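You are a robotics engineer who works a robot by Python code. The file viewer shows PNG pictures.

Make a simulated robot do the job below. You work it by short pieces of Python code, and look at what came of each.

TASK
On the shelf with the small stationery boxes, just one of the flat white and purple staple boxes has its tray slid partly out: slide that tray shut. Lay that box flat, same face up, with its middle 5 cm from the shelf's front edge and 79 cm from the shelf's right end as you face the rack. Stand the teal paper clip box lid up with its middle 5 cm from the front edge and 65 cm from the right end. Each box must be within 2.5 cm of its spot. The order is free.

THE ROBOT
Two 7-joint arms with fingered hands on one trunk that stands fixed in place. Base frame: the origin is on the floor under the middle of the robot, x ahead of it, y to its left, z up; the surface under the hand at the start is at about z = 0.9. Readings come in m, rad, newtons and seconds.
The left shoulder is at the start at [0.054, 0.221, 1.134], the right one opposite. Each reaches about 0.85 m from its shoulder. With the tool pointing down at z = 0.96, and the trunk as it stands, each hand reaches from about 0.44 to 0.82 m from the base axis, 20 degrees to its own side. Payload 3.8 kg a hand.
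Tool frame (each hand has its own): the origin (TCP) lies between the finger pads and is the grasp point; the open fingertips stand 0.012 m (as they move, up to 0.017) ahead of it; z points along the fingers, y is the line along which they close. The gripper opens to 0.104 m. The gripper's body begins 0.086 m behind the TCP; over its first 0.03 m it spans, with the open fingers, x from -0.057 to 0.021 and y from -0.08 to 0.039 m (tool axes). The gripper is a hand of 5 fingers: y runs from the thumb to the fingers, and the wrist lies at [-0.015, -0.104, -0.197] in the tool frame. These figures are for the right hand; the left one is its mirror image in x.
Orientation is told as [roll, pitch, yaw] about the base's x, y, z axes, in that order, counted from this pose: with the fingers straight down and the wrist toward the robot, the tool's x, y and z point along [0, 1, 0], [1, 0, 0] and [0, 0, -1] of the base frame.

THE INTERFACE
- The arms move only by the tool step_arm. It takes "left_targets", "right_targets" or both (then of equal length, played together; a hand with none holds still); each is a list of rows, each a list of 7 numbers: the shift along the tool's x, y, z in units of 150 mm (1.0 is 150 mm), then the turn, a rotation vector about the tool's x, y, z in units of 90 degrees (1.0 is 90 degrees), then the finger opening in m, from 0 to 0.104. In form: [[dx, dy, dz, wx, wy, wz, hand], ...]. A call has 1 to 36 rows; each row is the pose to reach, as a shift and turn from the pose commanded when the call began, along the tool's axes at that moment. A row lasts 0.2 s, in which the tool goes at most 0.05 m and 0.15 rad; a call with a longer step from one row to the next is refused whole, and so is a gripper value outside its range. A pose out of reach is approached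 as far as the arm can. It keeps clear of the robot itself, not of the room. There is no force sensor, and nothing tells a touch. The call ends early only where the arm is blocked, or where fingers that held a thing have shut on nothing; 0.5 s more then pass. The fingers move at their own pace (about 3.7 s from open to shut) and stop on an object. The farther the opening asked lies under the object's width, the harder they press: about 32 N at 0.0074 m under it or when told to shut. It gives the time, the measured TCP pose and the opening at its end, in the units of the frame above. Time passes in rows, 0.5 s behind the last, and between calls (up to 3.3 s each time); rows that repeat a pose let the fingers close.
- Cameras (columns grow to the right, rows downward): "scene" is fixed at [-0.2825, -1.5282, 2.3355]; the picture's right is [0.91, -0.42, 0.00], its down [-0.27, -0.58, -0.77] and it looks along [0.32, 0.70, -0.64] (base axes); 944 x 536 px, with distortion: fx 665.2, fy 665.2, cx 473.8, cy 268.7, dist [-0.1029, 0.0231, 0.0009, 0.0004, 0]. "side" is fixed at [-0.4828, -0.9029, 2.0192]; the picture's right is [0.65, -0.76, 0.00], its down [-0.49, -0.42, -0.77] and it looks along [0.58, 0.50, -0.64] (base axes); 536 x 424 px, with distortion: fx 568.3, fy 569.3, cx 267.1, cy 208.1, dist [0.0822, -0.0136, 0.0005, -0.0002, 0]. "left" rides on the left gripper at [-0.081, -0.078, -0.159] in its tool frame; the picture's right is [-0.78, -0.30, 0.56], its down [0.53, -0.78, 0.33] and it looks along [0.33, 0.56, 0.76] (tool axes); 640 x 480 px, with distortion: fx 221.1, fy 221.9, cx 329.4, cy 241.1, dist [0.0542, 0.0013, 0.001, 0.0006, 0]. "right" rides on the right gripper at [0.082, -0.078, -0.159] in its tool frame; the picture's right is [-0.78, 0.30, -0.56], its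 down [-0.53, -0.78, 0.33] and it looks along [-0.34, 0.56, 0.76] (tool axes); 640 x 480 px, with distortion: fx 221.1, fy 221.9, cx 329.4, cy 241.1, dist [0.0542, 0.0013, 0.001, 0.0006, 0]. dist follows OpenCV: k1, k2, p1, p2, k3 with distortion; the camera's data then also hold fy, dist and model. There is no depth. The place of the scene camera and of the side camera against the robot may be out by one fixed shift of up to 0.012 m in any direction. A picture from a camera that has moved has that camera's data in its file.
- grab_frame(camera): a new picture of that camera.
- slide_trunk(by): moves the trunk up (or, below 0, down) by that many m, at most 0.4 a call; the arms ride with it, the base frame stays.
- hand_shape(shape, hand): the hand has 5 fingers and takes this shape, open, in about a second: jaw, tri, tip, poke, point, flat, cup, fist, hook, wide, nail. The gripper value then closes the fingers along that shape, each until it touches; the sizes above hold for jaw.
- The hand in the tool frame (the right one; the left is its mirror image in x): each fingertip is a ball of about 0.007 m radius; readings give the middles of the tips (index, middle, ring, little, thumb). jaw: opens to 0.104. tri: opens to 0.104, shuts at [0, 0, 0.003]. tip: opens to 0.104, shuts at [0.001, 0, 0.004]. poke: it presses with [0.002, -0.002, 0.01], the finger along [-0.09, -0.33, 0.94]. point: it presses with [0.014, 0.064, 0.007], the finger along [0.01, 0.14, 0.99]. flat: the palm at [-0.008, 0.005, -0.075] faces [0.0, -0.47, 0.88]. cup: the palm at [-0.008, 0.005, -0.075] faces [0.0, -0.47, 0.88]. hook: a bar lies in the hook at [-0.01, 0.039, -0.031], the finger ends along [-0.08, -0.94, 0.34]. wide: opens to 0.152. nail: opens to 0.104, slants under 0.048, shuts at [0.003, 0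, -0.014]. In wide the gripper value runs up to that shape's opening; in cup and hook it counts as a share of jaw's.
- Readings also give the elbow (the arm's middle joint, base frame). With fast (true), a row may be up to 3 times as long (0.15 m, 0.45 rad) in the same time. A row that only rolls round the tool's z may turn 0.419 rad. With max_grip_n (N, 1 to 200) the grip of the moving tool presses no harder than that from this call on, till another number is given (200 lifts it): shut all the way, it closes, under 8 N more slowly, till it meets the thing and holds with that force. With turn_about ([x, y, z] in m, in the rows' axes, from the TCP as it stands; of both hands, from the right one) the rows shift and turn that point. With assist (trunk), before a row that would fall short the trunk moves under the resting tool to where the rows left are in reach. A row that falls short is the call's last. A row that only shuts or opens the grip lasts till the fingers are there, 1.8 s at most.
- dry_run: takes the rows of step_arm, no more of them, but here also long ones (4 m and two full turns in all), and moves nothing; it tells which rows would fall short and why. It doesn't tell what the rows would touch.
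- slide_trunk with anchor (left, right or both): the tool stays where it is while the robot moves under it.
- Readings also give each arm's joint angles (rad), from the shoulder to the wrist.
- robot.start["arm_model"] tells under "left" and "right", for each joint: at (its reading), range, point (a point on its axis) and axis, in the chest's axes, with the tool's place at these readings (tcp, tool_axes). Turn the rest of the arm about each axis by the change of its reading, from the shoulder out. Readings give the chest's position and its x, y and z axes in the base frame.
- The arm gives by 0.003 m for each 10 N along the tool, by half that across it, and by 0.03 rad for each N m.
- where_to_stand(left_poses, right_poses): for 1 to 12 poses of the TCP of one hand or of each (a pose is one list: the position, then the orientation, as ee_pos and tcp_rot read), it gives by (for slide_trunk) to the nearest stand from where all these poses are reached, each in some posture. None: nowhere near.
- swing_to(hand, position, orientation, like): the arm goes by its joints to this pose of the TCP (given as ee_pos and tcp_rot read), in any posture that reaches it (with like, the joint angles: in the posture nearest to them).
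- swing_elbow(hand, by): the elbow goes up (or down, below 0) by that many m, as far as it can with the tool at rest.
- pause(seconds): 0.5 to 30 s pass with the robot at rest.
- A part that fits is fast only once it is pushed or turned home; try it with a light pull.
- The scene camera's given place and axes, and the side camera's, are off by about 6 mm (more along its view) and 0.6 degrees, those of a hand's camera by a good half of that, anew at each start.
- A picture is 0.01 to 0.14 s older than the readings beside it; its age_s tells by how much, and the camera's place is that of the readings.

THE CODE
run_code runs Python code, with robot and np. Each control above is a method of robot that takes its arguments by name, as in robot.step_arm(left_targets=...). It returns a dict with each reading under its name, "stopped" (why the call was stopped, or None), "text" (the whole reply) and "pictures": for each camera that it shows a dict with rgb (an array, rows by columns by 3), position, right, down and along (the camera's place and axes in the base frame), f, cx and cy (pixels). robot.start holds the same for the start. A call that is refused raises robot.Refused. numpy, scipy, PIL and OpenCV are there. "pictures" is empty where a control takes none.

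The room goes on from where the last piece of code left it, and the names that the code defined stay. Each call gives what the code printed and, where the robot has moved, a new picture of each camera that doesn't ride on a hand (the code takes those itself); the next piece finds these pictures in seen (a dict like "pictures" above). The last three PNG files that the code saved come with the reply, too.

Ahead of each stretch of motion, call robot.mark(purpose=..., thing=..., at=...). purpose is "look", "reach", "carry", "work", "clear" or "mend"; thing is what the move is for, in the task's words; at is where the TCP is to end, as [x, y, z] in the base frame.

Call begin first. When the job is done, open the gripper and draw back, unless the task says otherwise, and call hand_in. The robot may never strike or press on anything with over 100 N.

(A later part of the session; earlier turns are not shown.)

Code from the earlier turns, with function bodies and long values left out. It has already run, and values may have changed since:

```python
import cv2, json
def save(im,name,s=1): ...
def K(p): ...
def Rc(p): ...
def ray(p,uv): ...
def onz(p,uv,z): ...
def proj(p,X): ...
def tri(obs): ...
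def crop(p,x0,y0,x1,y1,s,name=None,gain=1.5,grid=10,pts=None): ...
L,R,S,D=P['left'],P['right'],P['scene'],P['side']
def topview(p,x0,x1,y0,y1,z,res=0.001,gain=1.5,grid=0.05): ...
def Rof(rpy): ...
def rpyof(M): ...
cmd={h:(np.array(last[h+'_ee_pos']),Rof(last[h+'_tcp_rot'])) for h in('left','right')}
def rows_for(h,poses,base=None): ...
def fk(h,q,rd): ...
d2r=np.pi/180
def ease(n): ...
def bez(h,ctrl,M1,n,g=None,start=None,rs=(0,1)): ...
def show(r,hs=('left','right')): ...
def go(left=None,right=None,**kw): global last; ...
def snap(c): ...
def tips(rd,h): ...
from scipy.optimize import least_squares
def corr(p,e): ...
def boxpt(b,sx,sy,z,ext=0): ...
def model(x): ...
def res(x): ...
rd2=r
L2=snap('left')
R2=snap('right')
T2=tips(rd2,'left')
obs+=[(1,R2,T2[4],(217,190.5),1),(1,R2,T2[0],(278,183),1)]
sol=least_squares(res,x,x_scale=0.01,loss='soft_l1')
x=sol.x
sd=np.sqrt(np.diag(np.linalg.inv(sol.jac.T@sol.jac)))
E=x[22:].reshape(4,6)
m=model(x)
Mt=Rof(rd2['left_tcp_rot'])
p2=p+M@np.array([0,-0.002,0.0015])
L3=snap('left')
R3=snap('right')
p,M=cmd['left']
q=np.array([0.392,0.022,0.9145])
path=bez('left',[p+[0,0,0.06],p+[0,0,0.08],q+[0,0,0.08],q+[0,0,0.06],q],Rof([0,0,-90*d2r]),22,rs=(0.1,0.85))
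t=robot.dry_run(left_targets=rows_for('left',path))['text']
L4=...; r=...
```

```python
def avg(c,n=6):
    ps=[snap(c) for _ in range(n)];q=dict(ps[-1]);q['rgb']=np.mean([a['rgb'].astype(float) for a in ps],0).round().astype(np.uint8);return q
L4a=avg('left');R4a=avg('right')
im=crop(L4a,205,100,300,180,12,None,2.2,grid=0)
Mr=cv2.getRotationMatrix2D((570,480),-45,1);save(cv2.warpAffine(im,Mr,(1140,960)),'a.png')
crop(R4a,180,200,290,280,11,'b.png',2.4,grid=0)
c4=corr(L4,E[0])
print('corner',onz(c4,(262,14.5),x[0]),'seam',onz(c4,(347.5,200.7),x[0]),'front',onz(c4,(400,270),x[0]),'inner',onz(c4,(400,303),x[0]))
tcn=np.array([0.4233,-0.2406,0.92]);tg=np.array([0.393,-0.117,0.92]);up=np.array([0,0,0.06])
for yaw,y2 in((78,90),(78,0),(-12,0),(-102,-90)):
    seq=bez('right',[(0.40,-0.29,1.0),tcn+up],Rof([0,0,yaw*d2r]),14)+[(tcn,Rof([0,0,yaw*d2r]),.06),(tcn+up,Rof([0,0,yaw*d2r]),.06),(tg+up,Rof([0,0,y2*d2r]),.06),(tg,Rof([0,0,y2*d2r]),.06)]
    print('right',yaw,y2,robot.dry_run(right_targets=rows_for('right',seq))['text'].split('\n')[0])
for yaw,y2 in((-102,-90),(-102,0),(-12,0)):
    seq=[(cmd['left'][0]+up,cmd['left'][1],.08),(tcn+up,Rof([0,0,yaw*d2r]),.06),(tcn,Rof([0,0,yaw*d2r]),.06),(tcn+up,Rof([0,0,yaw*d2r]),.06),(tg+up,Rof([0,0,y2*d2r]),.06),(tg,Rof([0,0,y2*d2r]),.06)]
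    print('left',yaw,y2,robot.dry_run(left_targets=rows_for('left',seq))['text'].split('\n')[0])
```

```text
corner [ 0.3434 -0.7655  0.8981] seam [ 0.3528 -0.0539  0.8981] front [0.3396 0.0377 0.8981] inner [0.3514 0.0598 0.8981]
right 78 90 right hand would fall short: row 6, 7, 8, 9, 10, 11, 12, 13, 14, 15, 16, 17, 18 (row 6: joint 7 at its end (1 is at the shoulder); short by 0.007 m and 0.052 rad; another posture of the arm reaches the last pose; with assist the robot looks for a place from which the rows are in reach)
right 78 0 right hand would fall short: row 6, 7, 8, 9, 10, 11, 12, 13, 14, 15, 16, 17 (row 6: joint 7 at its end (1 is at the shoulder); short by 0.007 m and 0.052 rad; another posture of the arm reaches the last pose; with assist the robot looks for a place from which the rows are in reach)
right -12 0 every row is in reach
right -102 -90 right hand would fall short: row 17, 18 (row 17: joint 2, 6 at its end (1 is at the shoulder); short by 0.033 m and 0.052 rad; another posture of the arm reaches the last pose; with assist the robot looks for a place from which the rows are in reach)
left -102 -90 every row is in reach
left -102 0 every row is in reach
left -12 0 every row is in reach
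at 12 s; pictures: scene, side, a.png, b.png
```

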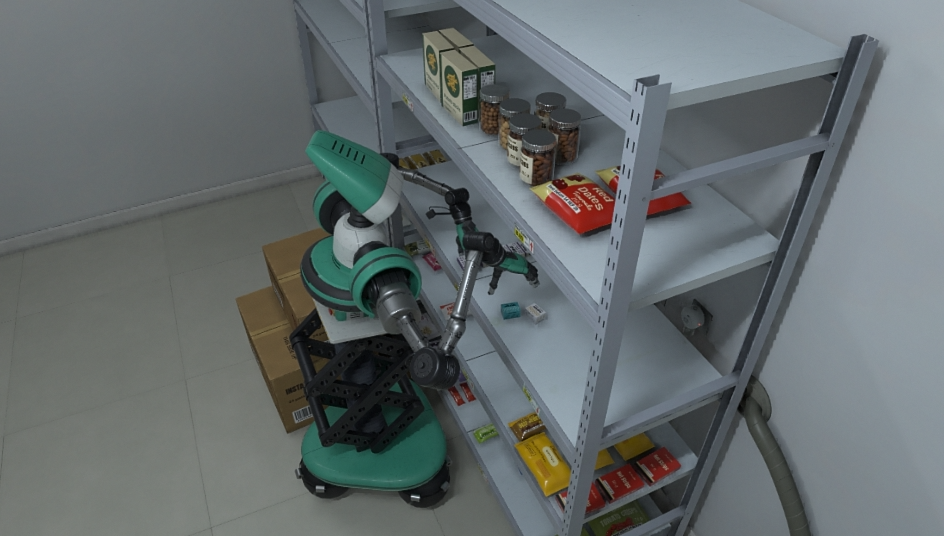

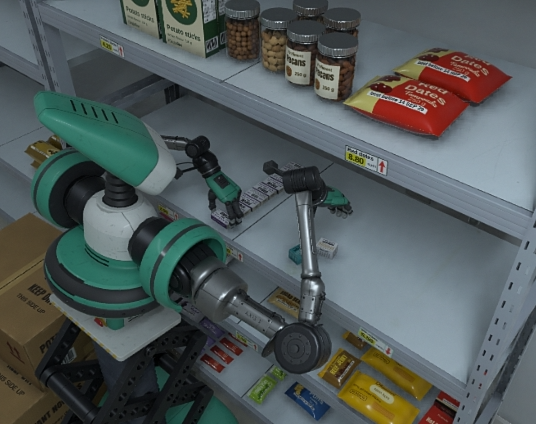

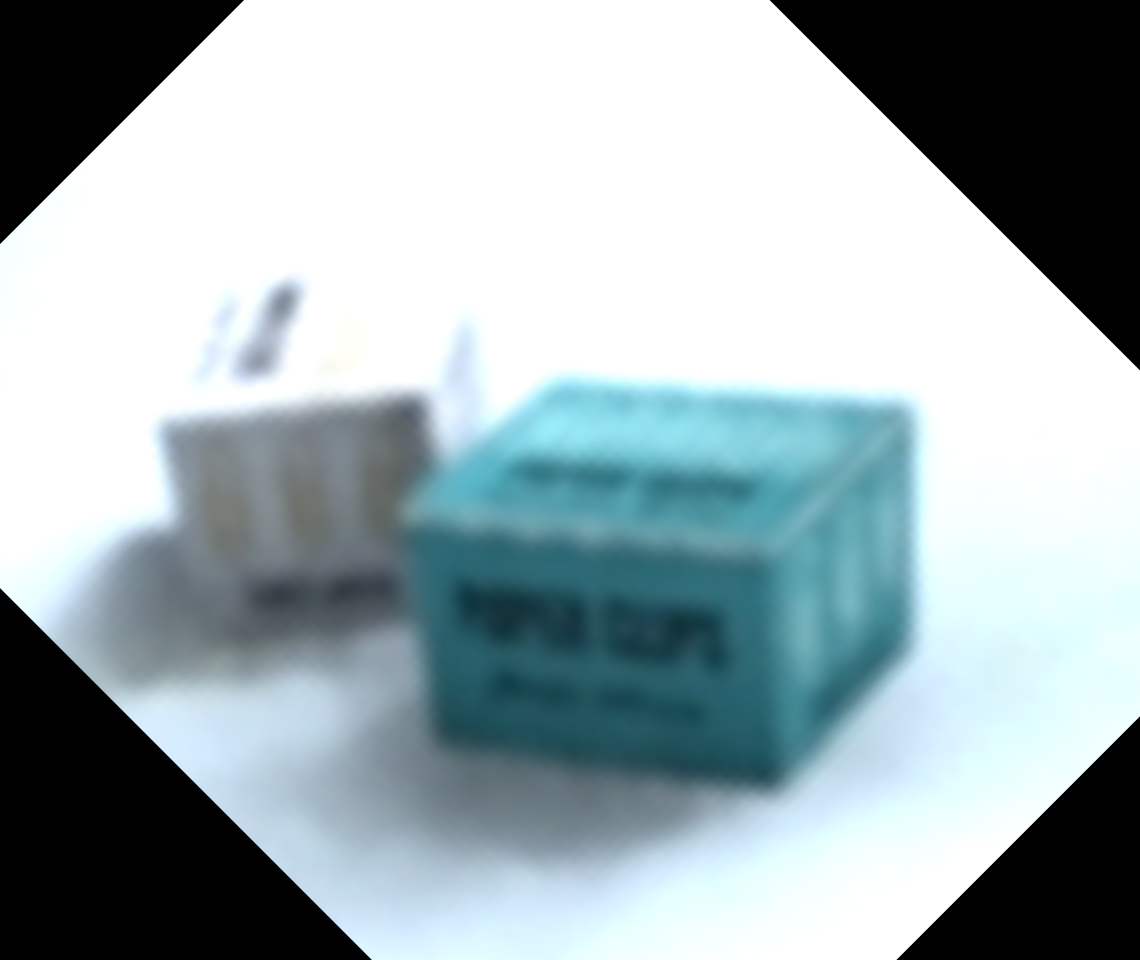

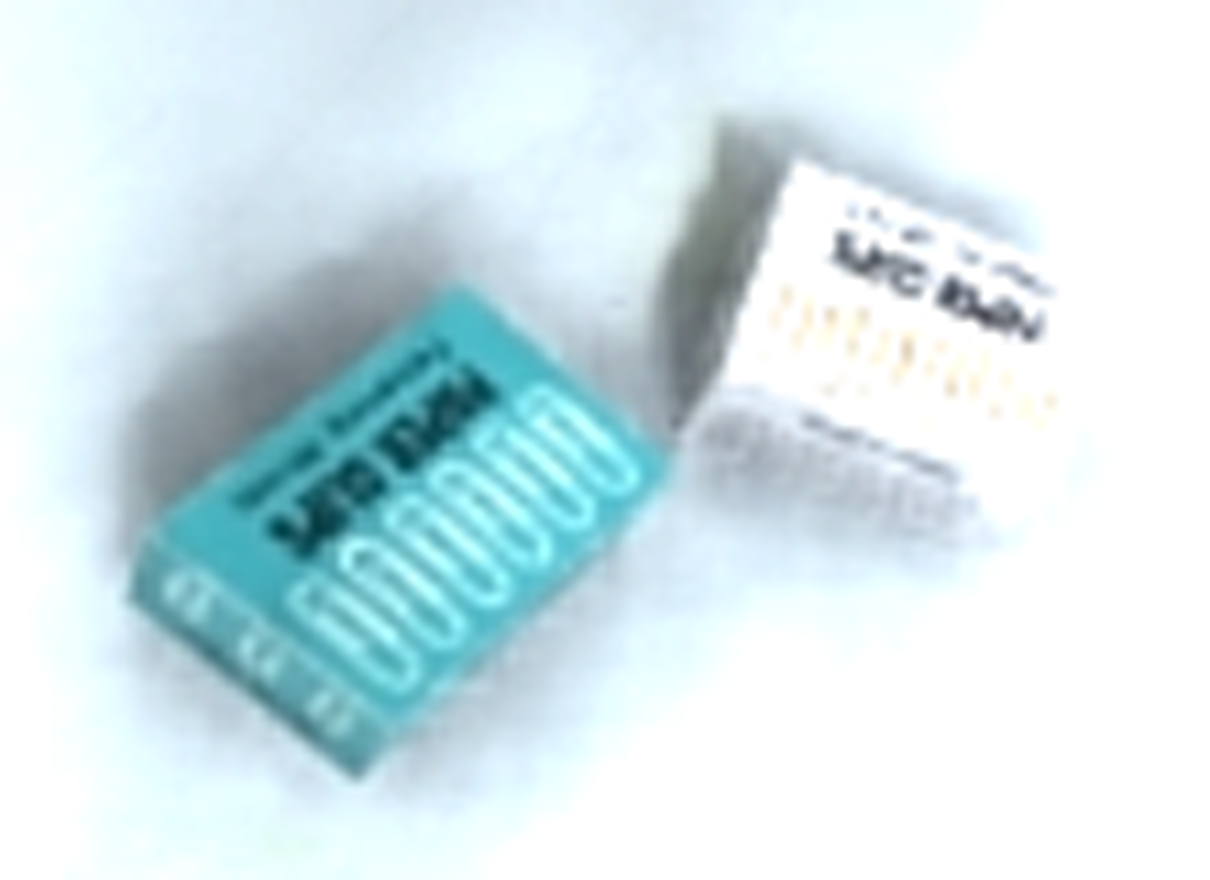

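```python
p,M=cmd['left'];p1=p-[0,0,0.0015];p2=p+[0,0,0.04]
robot.mark(purpose="clear",thing="staple box",at=[float(v) for v in p2])
path=[(p1,M,0.062),(p1,M,0.088)]+bez('left',[p2],M,3,start=(p1,M,0.088))
r=go(left=path);rd5=r
L5=avg('left',4);c5=corr(L5,E[0])
crop(L5,290,210,440,380,7,'a.png',1.5)
save(topview(c5,0.30,0.56,-0.33,0.10,x[0]+0.015,res=0.0004),'b.png')
```

```text
t 14.0 stopped None
left [0.391, 0.0218, 0.9535] [  0.1  -0.1 -89.9] gap 0.0884 elbow [0.2651, 0.4241, 1.104] q [1.571, 0.852, -1.349, 2.086, 1.763, -1.105, -0.389] 
 tips [[-0.0089, 0.051, 0.0041], [0.0084, 0.0515, 0.0037], [0.0257, -0.007, -0.0556], [0.0368, -0.0081, -0.0614], [-0.0003, -0.0525, 0.0027]] cmd [0.392  0.022  0.9545]
chest [0.0154, 0.0003, 1.1397]
at 14 s; pictures: scene, side, a.png, b.png
```

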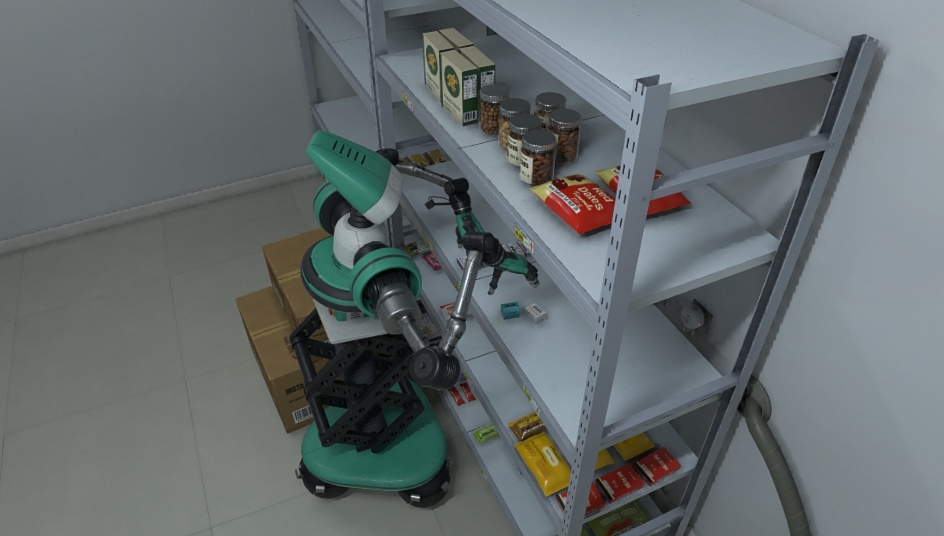

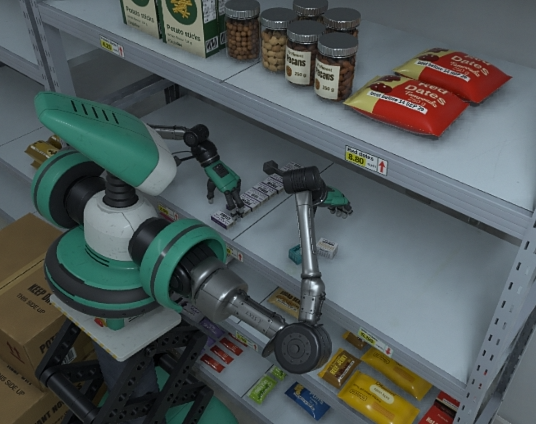

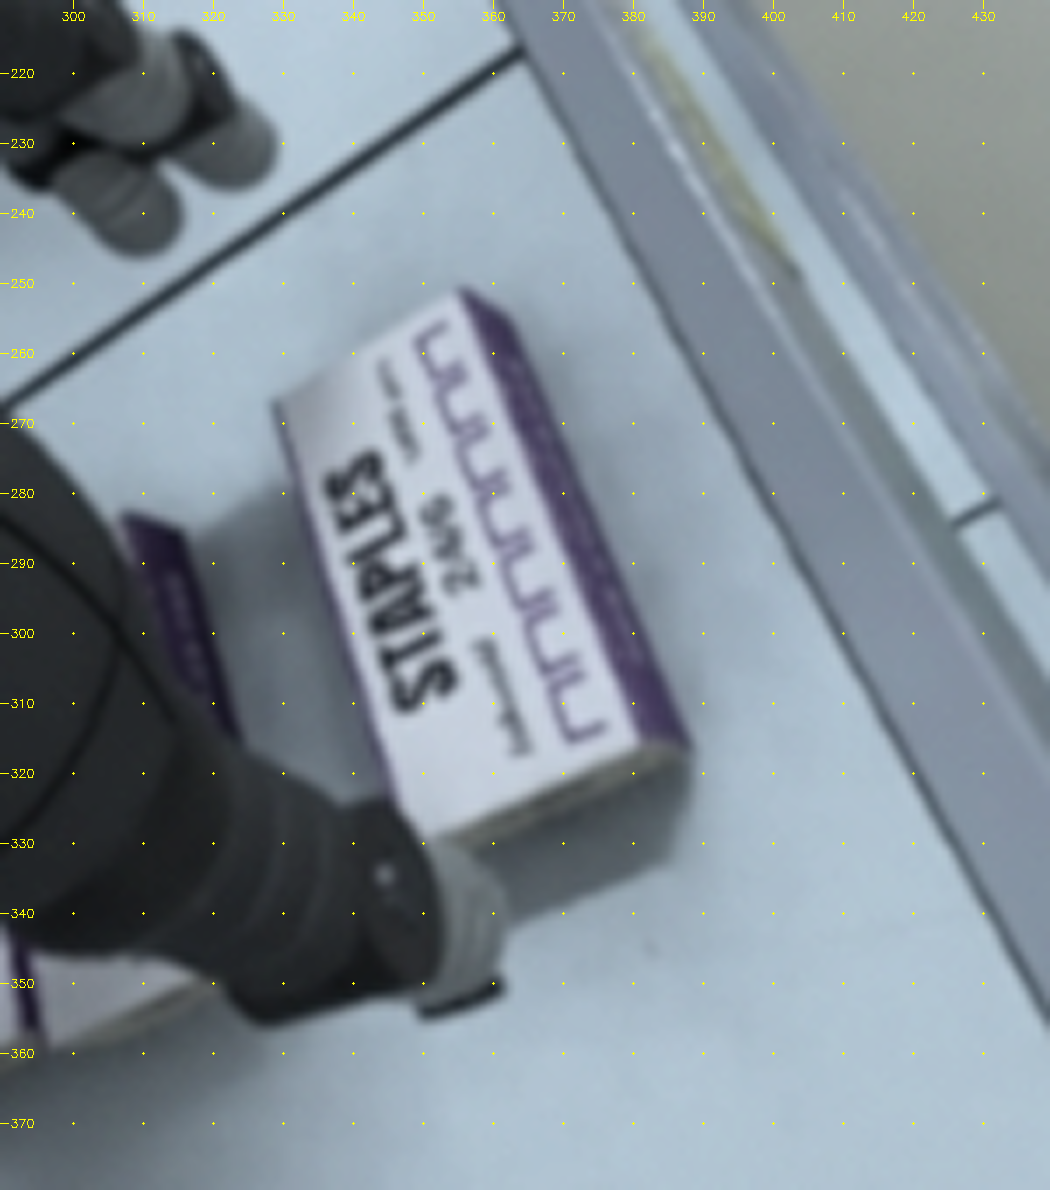

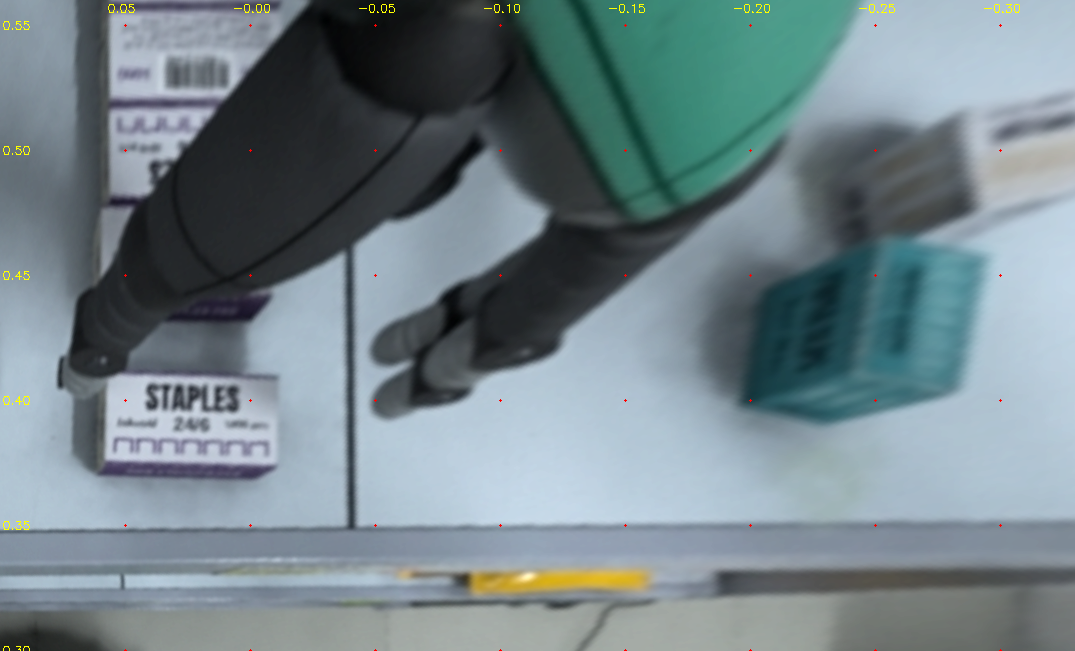

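```python
p,M=cmd['left'];Mg=Rof([0,0,-102*d2r]);q=np.array([0.4233,-0.2406,0.917])+Mg@np.array([0,0.001,0])
path=bez('left',[p+[0,-0.03,0.03],q+[0,0,0.08],q+[0,0,0.06],q],Mg,15,g=0.068,rs=(0,0.8))
print([np.round(a[0]-q,3) for a in path[-7:]],max(np.linalg.norm(a[0]-b[0]) for a,b in zip(path,path[1:])))
t=robot.dry_run(left_targets=rows_for('left',path))['text'];print(t)
if t.startswith('every row'):
    robot.mark(purpose="reach",thing="teal paper clip box",at=[float(v) for v in q])
    r=go(left=path);rd6=r
    L6=snap('left');R6=snap('right')
    crop(L6,270,190,440,380,6,'a.png',1.6,pts=proj(corr(L6,E[0]),[m[k] for k in('tA','tB','tC','tD','tCb','tDb')]))
    crop(R6,130,170,300,310,7,'b.png',2)
```

```text
[array([-0.004,  0.033,  0.057]), array([-0.002,  0.015,  0.048]), array([-0.001,  0.006,  0.038]), array([-0.   ,  0.002,  0.026]), array([-0.   ,  0.   ,  0.015]), array([-0.   ,  0.   ,  0.006]), array([0., 0., 0.])] 0.03988528360434647
every row is in reach
left fingertips at the last pose, as now bent (base frame): [[0.404, -0.29, 0.913], [0.421, -0.293, 0.913], [0.45, -0.24, 0.973], [0.461, -0.241, 0.979], [0.434, -0.191, 0.914]]
t 17.5 stopped None
left [0.4232, -0.2416, 0.917] [   0.1    0.2 -101.8] gap 0.0685 elbow [0.3407, 0.1644, 1.1093] q [1.639, -0.091, -1.525, 1.208, 1.799, -1.028, -0.571] 
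 tips [[-0.0094, 0.0416, 0.0043], [0.0083, 0.042, 0.0033], [0.0257, -0.007, -0.0556], [0.0363, -0.0074, -0.0617], [-0.0001, -0.0415, 0.0024]] cmd [ 0.4231 -0.2416  0.917 ]
chest [0.0158, -0.0007, 1.1416]
at 17 s; pictures: scene, side, a.png, b.png
```

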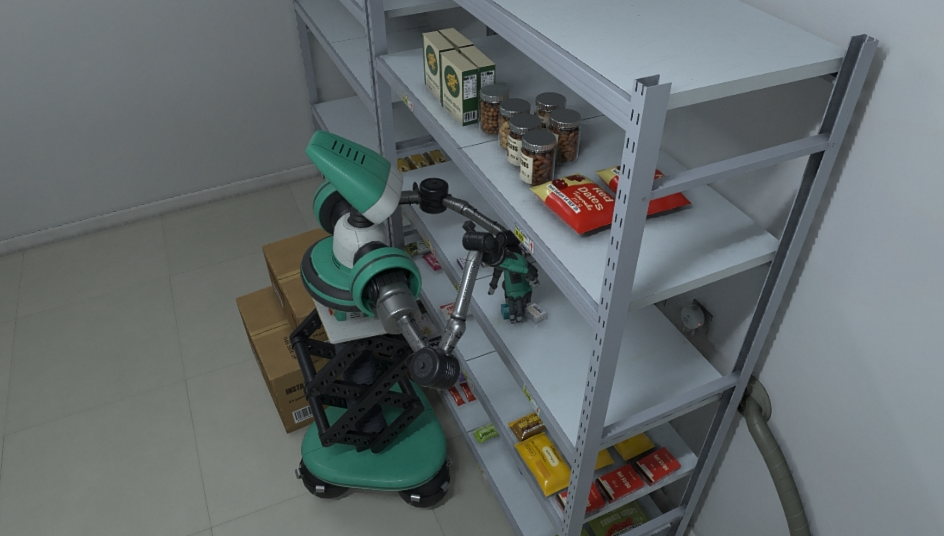

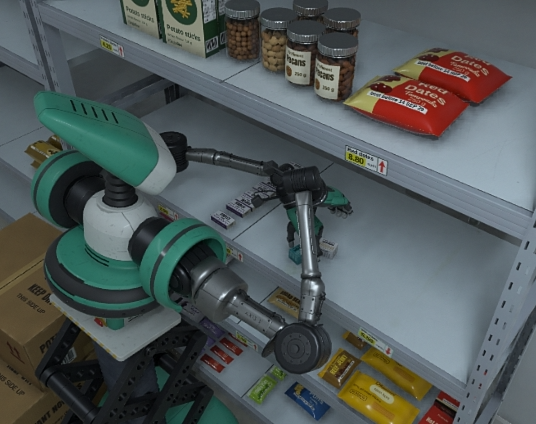

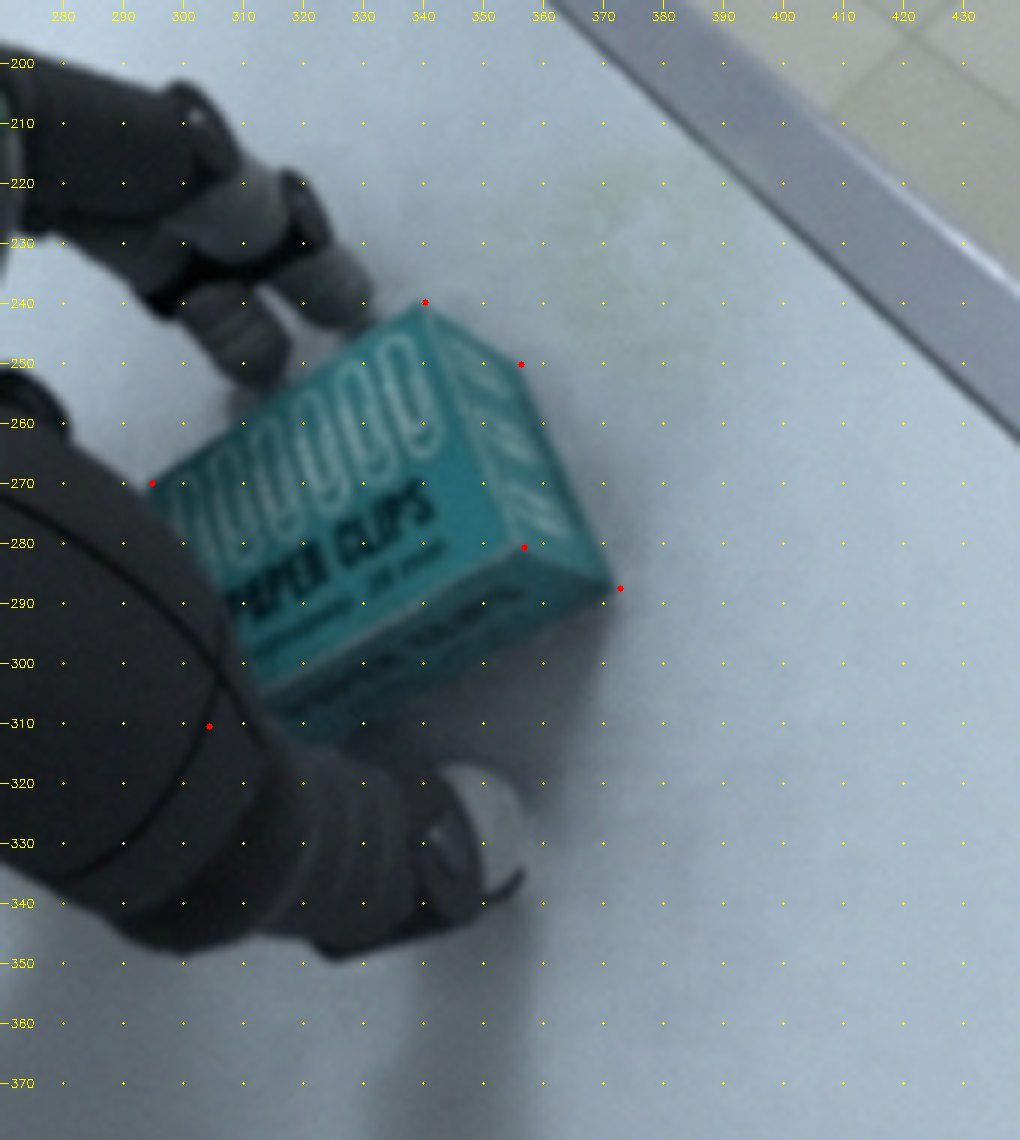

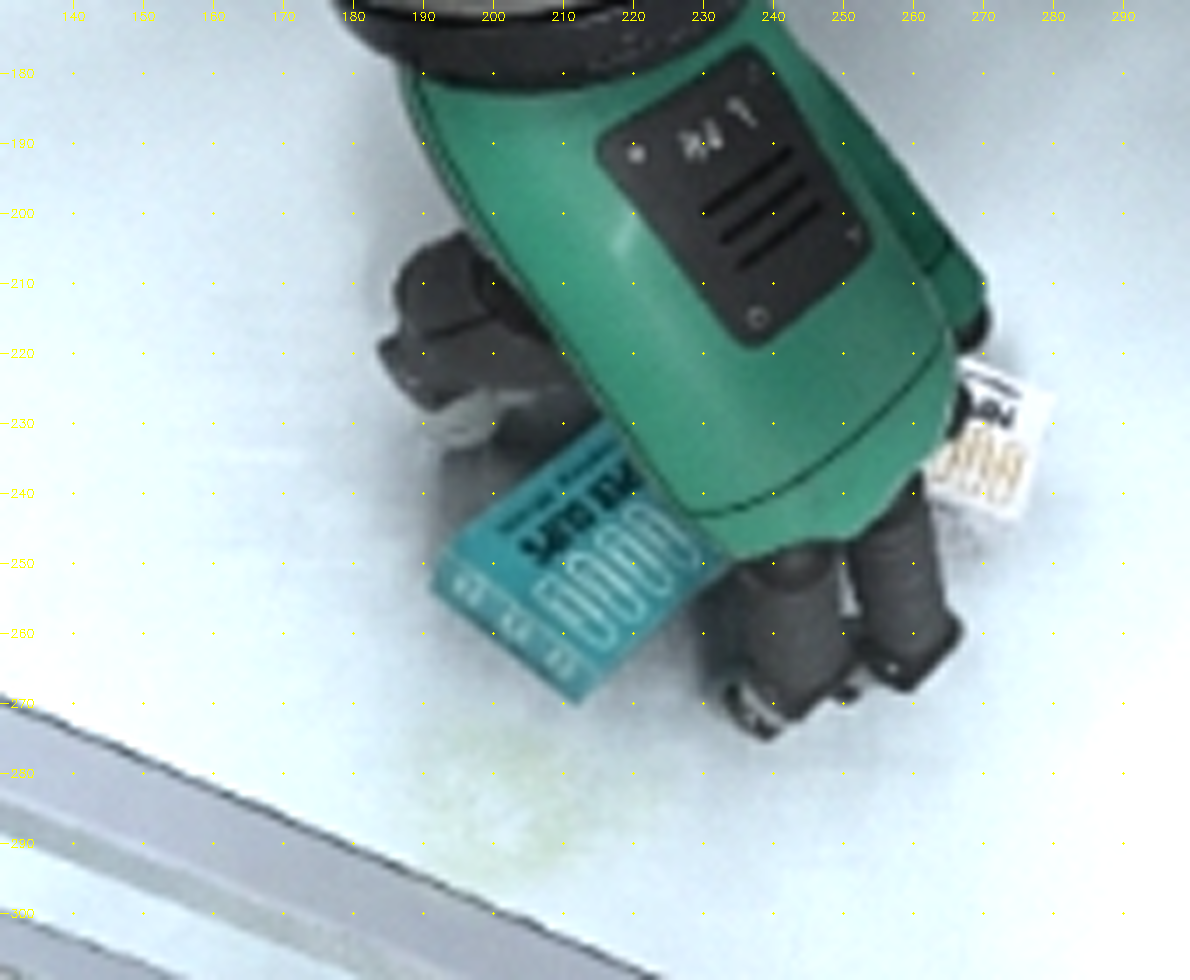

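```python
p,M=cmd['left']
r=go(left=[(p,M,0.031)],max_grip_n=9);rd7=r
L7=snap('left');crop(L7,270,190,440,380,6,'a.png',1.6,pts=proj(corr(L7,E[0]),[m[k] for k in('tA','tB','tC','tD','tCb','tDb')]))
```

```text
t 19.0 stopped None
left [0.4232, -0.2415, 0.9171] [   0.     0.2 -101.8] gap 0.0346 elbow [0.3409, 0.1691, 1.1087] q [1.639, -0.089, -1.524, 1.21, 1.799, -1.028, -0.571] 
 tips [[-0.0079, 0.0223, 0.0024], [0.0084, 0.0237, 0.0041], [0.0241, -0.007, -0.0594], [0.0364, -0.0073, -0.0667], [0.0001, -0.025, 0.0032]] cmd [ 0.4231 -0.2416  0.917 ]
chest [0.0158, -0.0007, 1.1415]
at 19 s; pictures: scene, side, a.png
```

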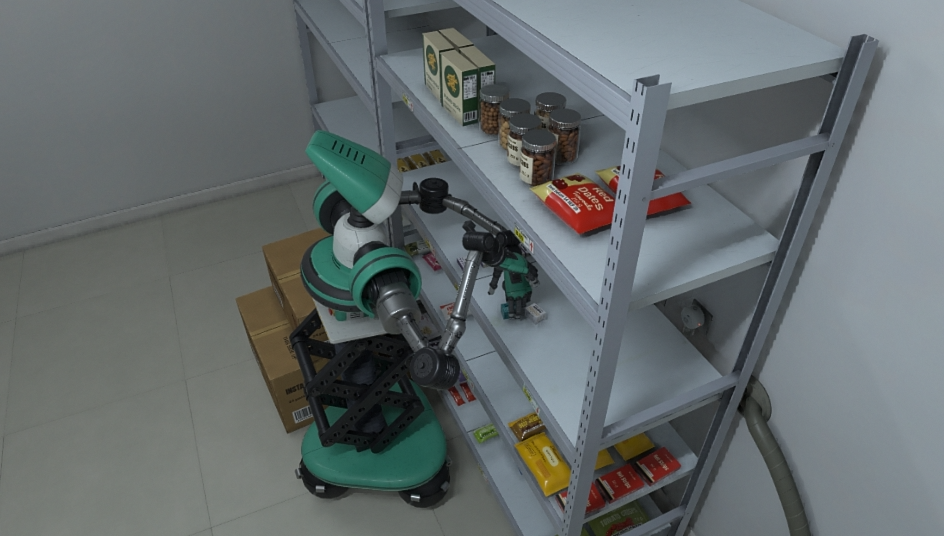

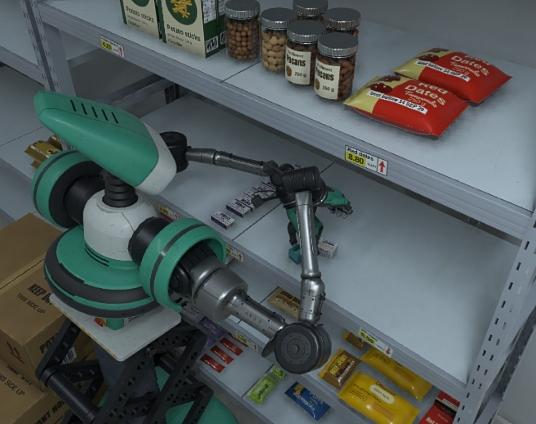

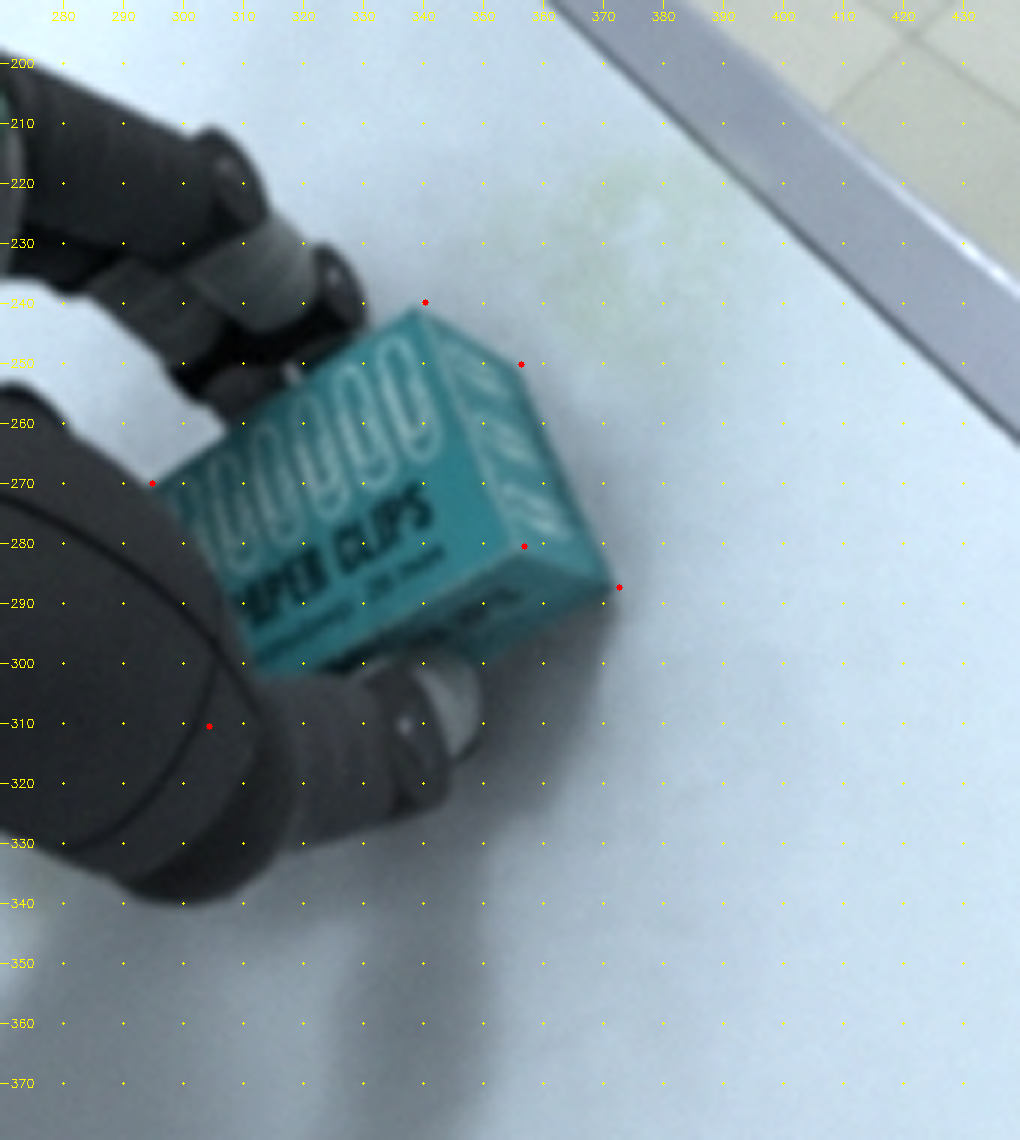

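```python
p,M=cmd['left'];q=np.array([0.392,-0.118,0.9163])
path=bez('left',[p+[0,0,0.04],q+[0,0,0.04],q],Rof([0,0,-90*d2r]),12,rs=(0.1,0.85))
t=robot.dry_run(left_targets=rows_for('left',path))['text'];print(t)
if t.startswith('every row'):
    robot.mark(purpose="carry",thing="teal paper clip box",at=[float(v) for v in q])
    r=go(left=path);rd8=r
    L8=snap('left');R8=snap('right')
    crop(L8,270,190,440,380,6,'a.png',1.6,pts=proj(corr(L7,E[0]),[m[k] for k in('tA','tB','tC','tD','tCb','tDb')]))
    crop(R8,0,100,320,320,4,'b.png',2,grid=0)
```

```text
every row is in reach
left fingertips at the last pose, as now bent (base frame): [[0.384, -0.14, 0.913], [0.4, -0.141, 0.912], [0.417, -0.111, 0.976], [0.428, -0.111, 0.983], [0.392, -0.093, 0.913]]
t 21.8 stopped None
left [0.3931, -0.1165, 0.9147] [ -0.1  -0.2 -90. ] gap 0.0337 elbow [0.3368, 0.3087, 1.1274] q [1.695, 0.403, -1.6, 1.838, 1.635, -0.895, -0.169] 
 tips [[-0.0093, 0.0225, 0.0038], [0.0084, 0.0237, 0.0041], [0.0242, -0.0054, -0.0647], [0.0374, -0.0046, -0.0713], [0.0001, -0.025, 0.0032]] cmd [ 0.392  -0.118   0.9163]
chest [0.0159, -0.0007, 1.1412]
at 22 s; pictures: scene, side, a.png, b.png
```

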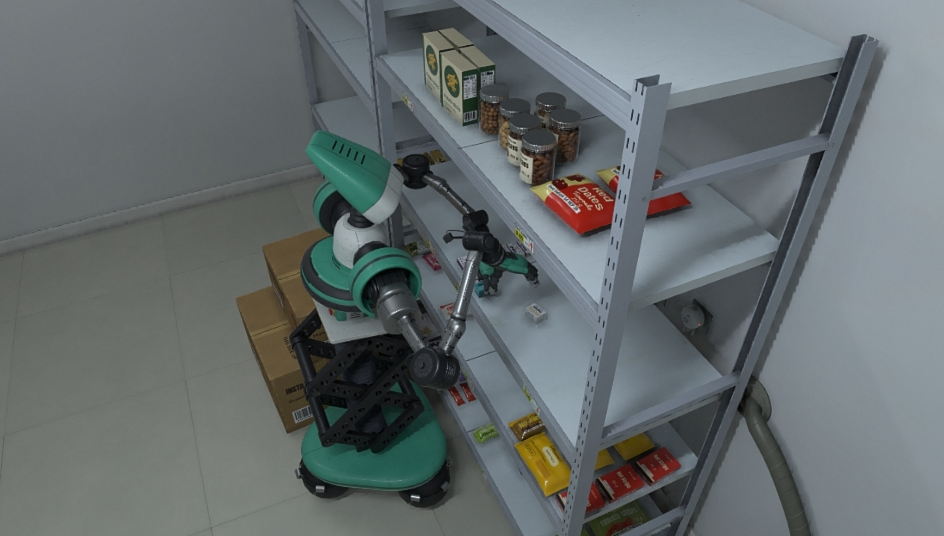

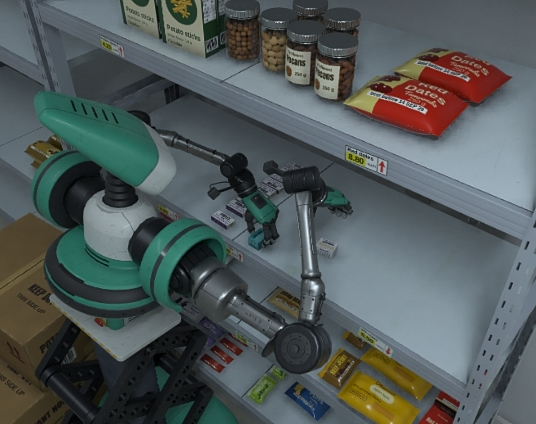

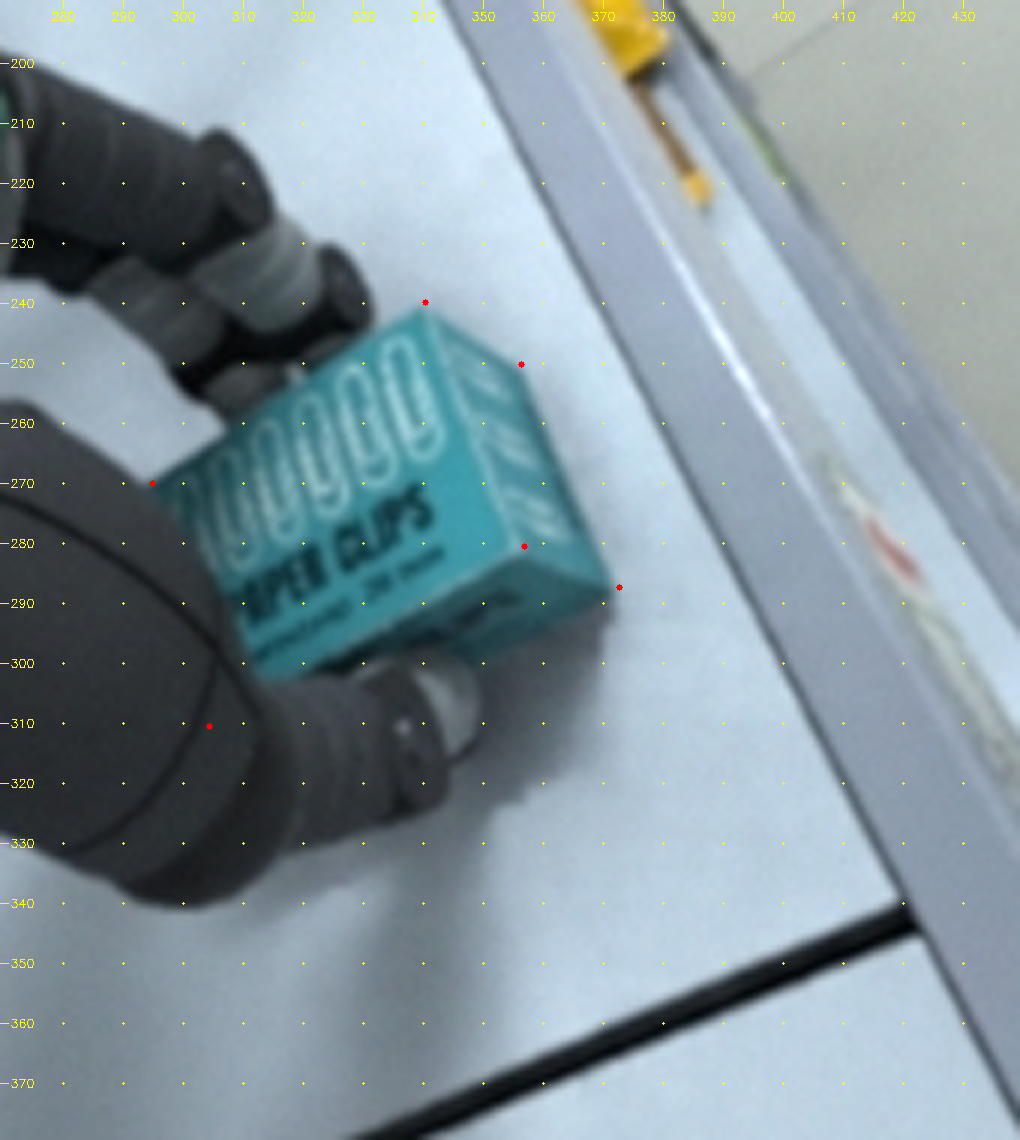

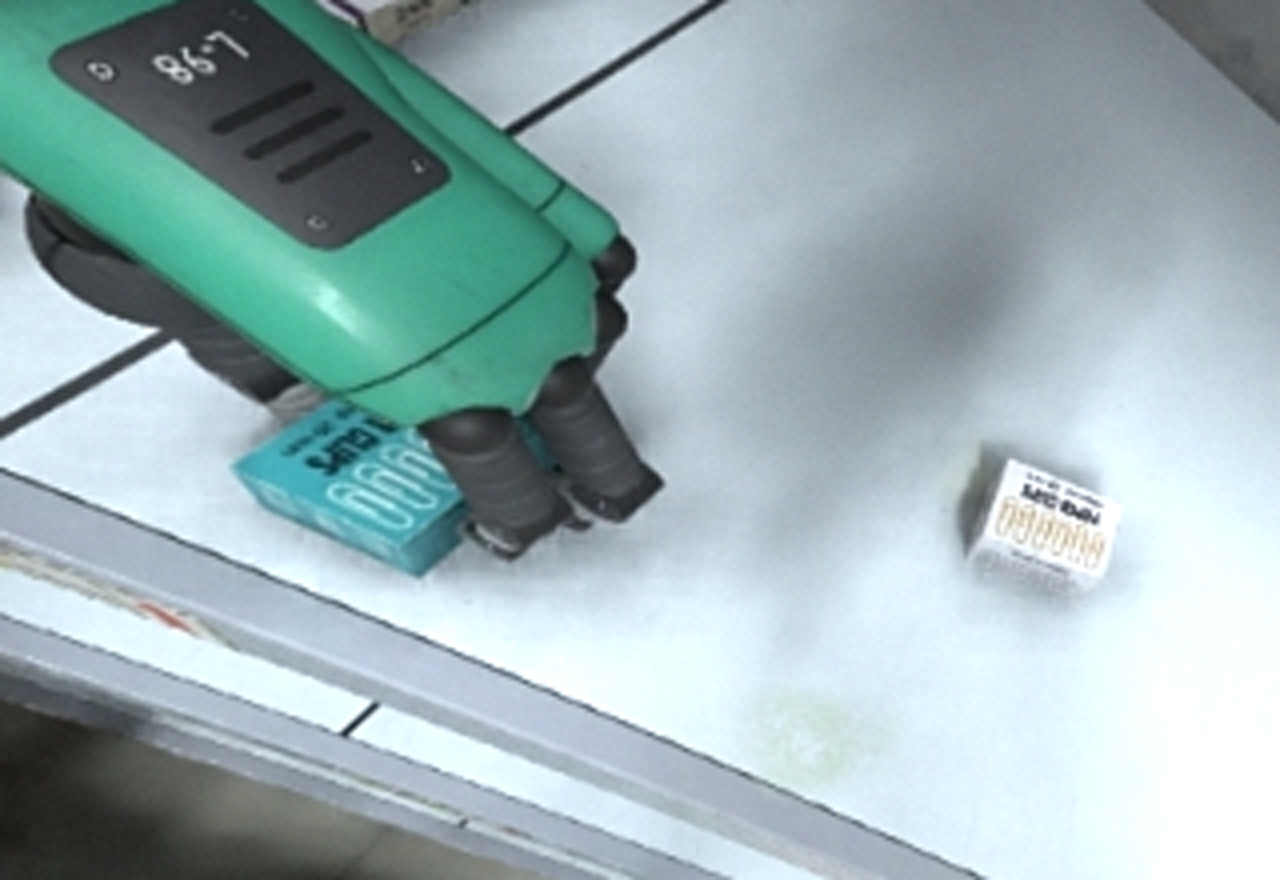

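```python
p,M=cmd['left'];q=np.array([0.345,-0.04,1.05])
path=[(p,M,0.064)]+bez('left',[p+[0,0,0.06],p+[0,0,0.10],q],M,9,g=0.104,start=(p,M,0.064))
t=robot.dry_run(left_targets=rows_for('left',path))['text'];print(t)
if t.startswith('every row'):
    robot.mark(purpose="clear",thing="teal paper clip box",at=[float(v) for v in q])
    r=go(left=path);rd9=r
    L9=avg('left',3);R9=avg('right',3);D9=avg('side',4)
    save(np.clip(L9['rgb']*1.4,0,255).astype(np.uint8),'a.png',2)
    save(np.vstack([topview(corr(D9,E[3]),0.30,0.56,-0.80,0.12,x[0]+0.015,res=0.0007),topview(corr(L9,E[0]),0.30,0.56,-0.80,0.12,x[0]+0.015,res=0.0007),topview(corr(R9,E[1]),0.30,0.56,-0.80,0.12,x[0]+0.0287,res=0.0007)]),'b.png')
    crop(D9,195,170,345,275,8,'c.png',1.7,grid=0)
```

```text
every row is in reach
left fingertips at the last pose, as now bent (base frame): [[0.336, -0.062, 1.046], [0.353, -0.063, 1.046], [0.37, -0.035, 1.115], [0.382, -0.035, 1.121], [0.345, -0.015, 1.047]]
t 25.2 stopped None
left [0.3453, -0.0391, 1.0503] [  0.   -0.2 -89.8] gap 0.0996 elbow [0.2979, 0.3802, 1.1785] q [1.871, 0.674, -1.367, 2.101, 1.892, -1.117, -0.115] 
 tips [[-0.0096, 0.0569, 0.0037], [0.0093, 0.0589, 0.0036], [0.025, -0.0066, -0.0546], [0.036, -0.0082, -0.0625], [0.0005, -0.0601, 0.0011]] cmd [ 0.345 -0.04   1.05 ]
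chest [0.0155, -0.0004, 1.1419]
at 25 s; pictures: scene, side, a.png, b.png, c.png
```

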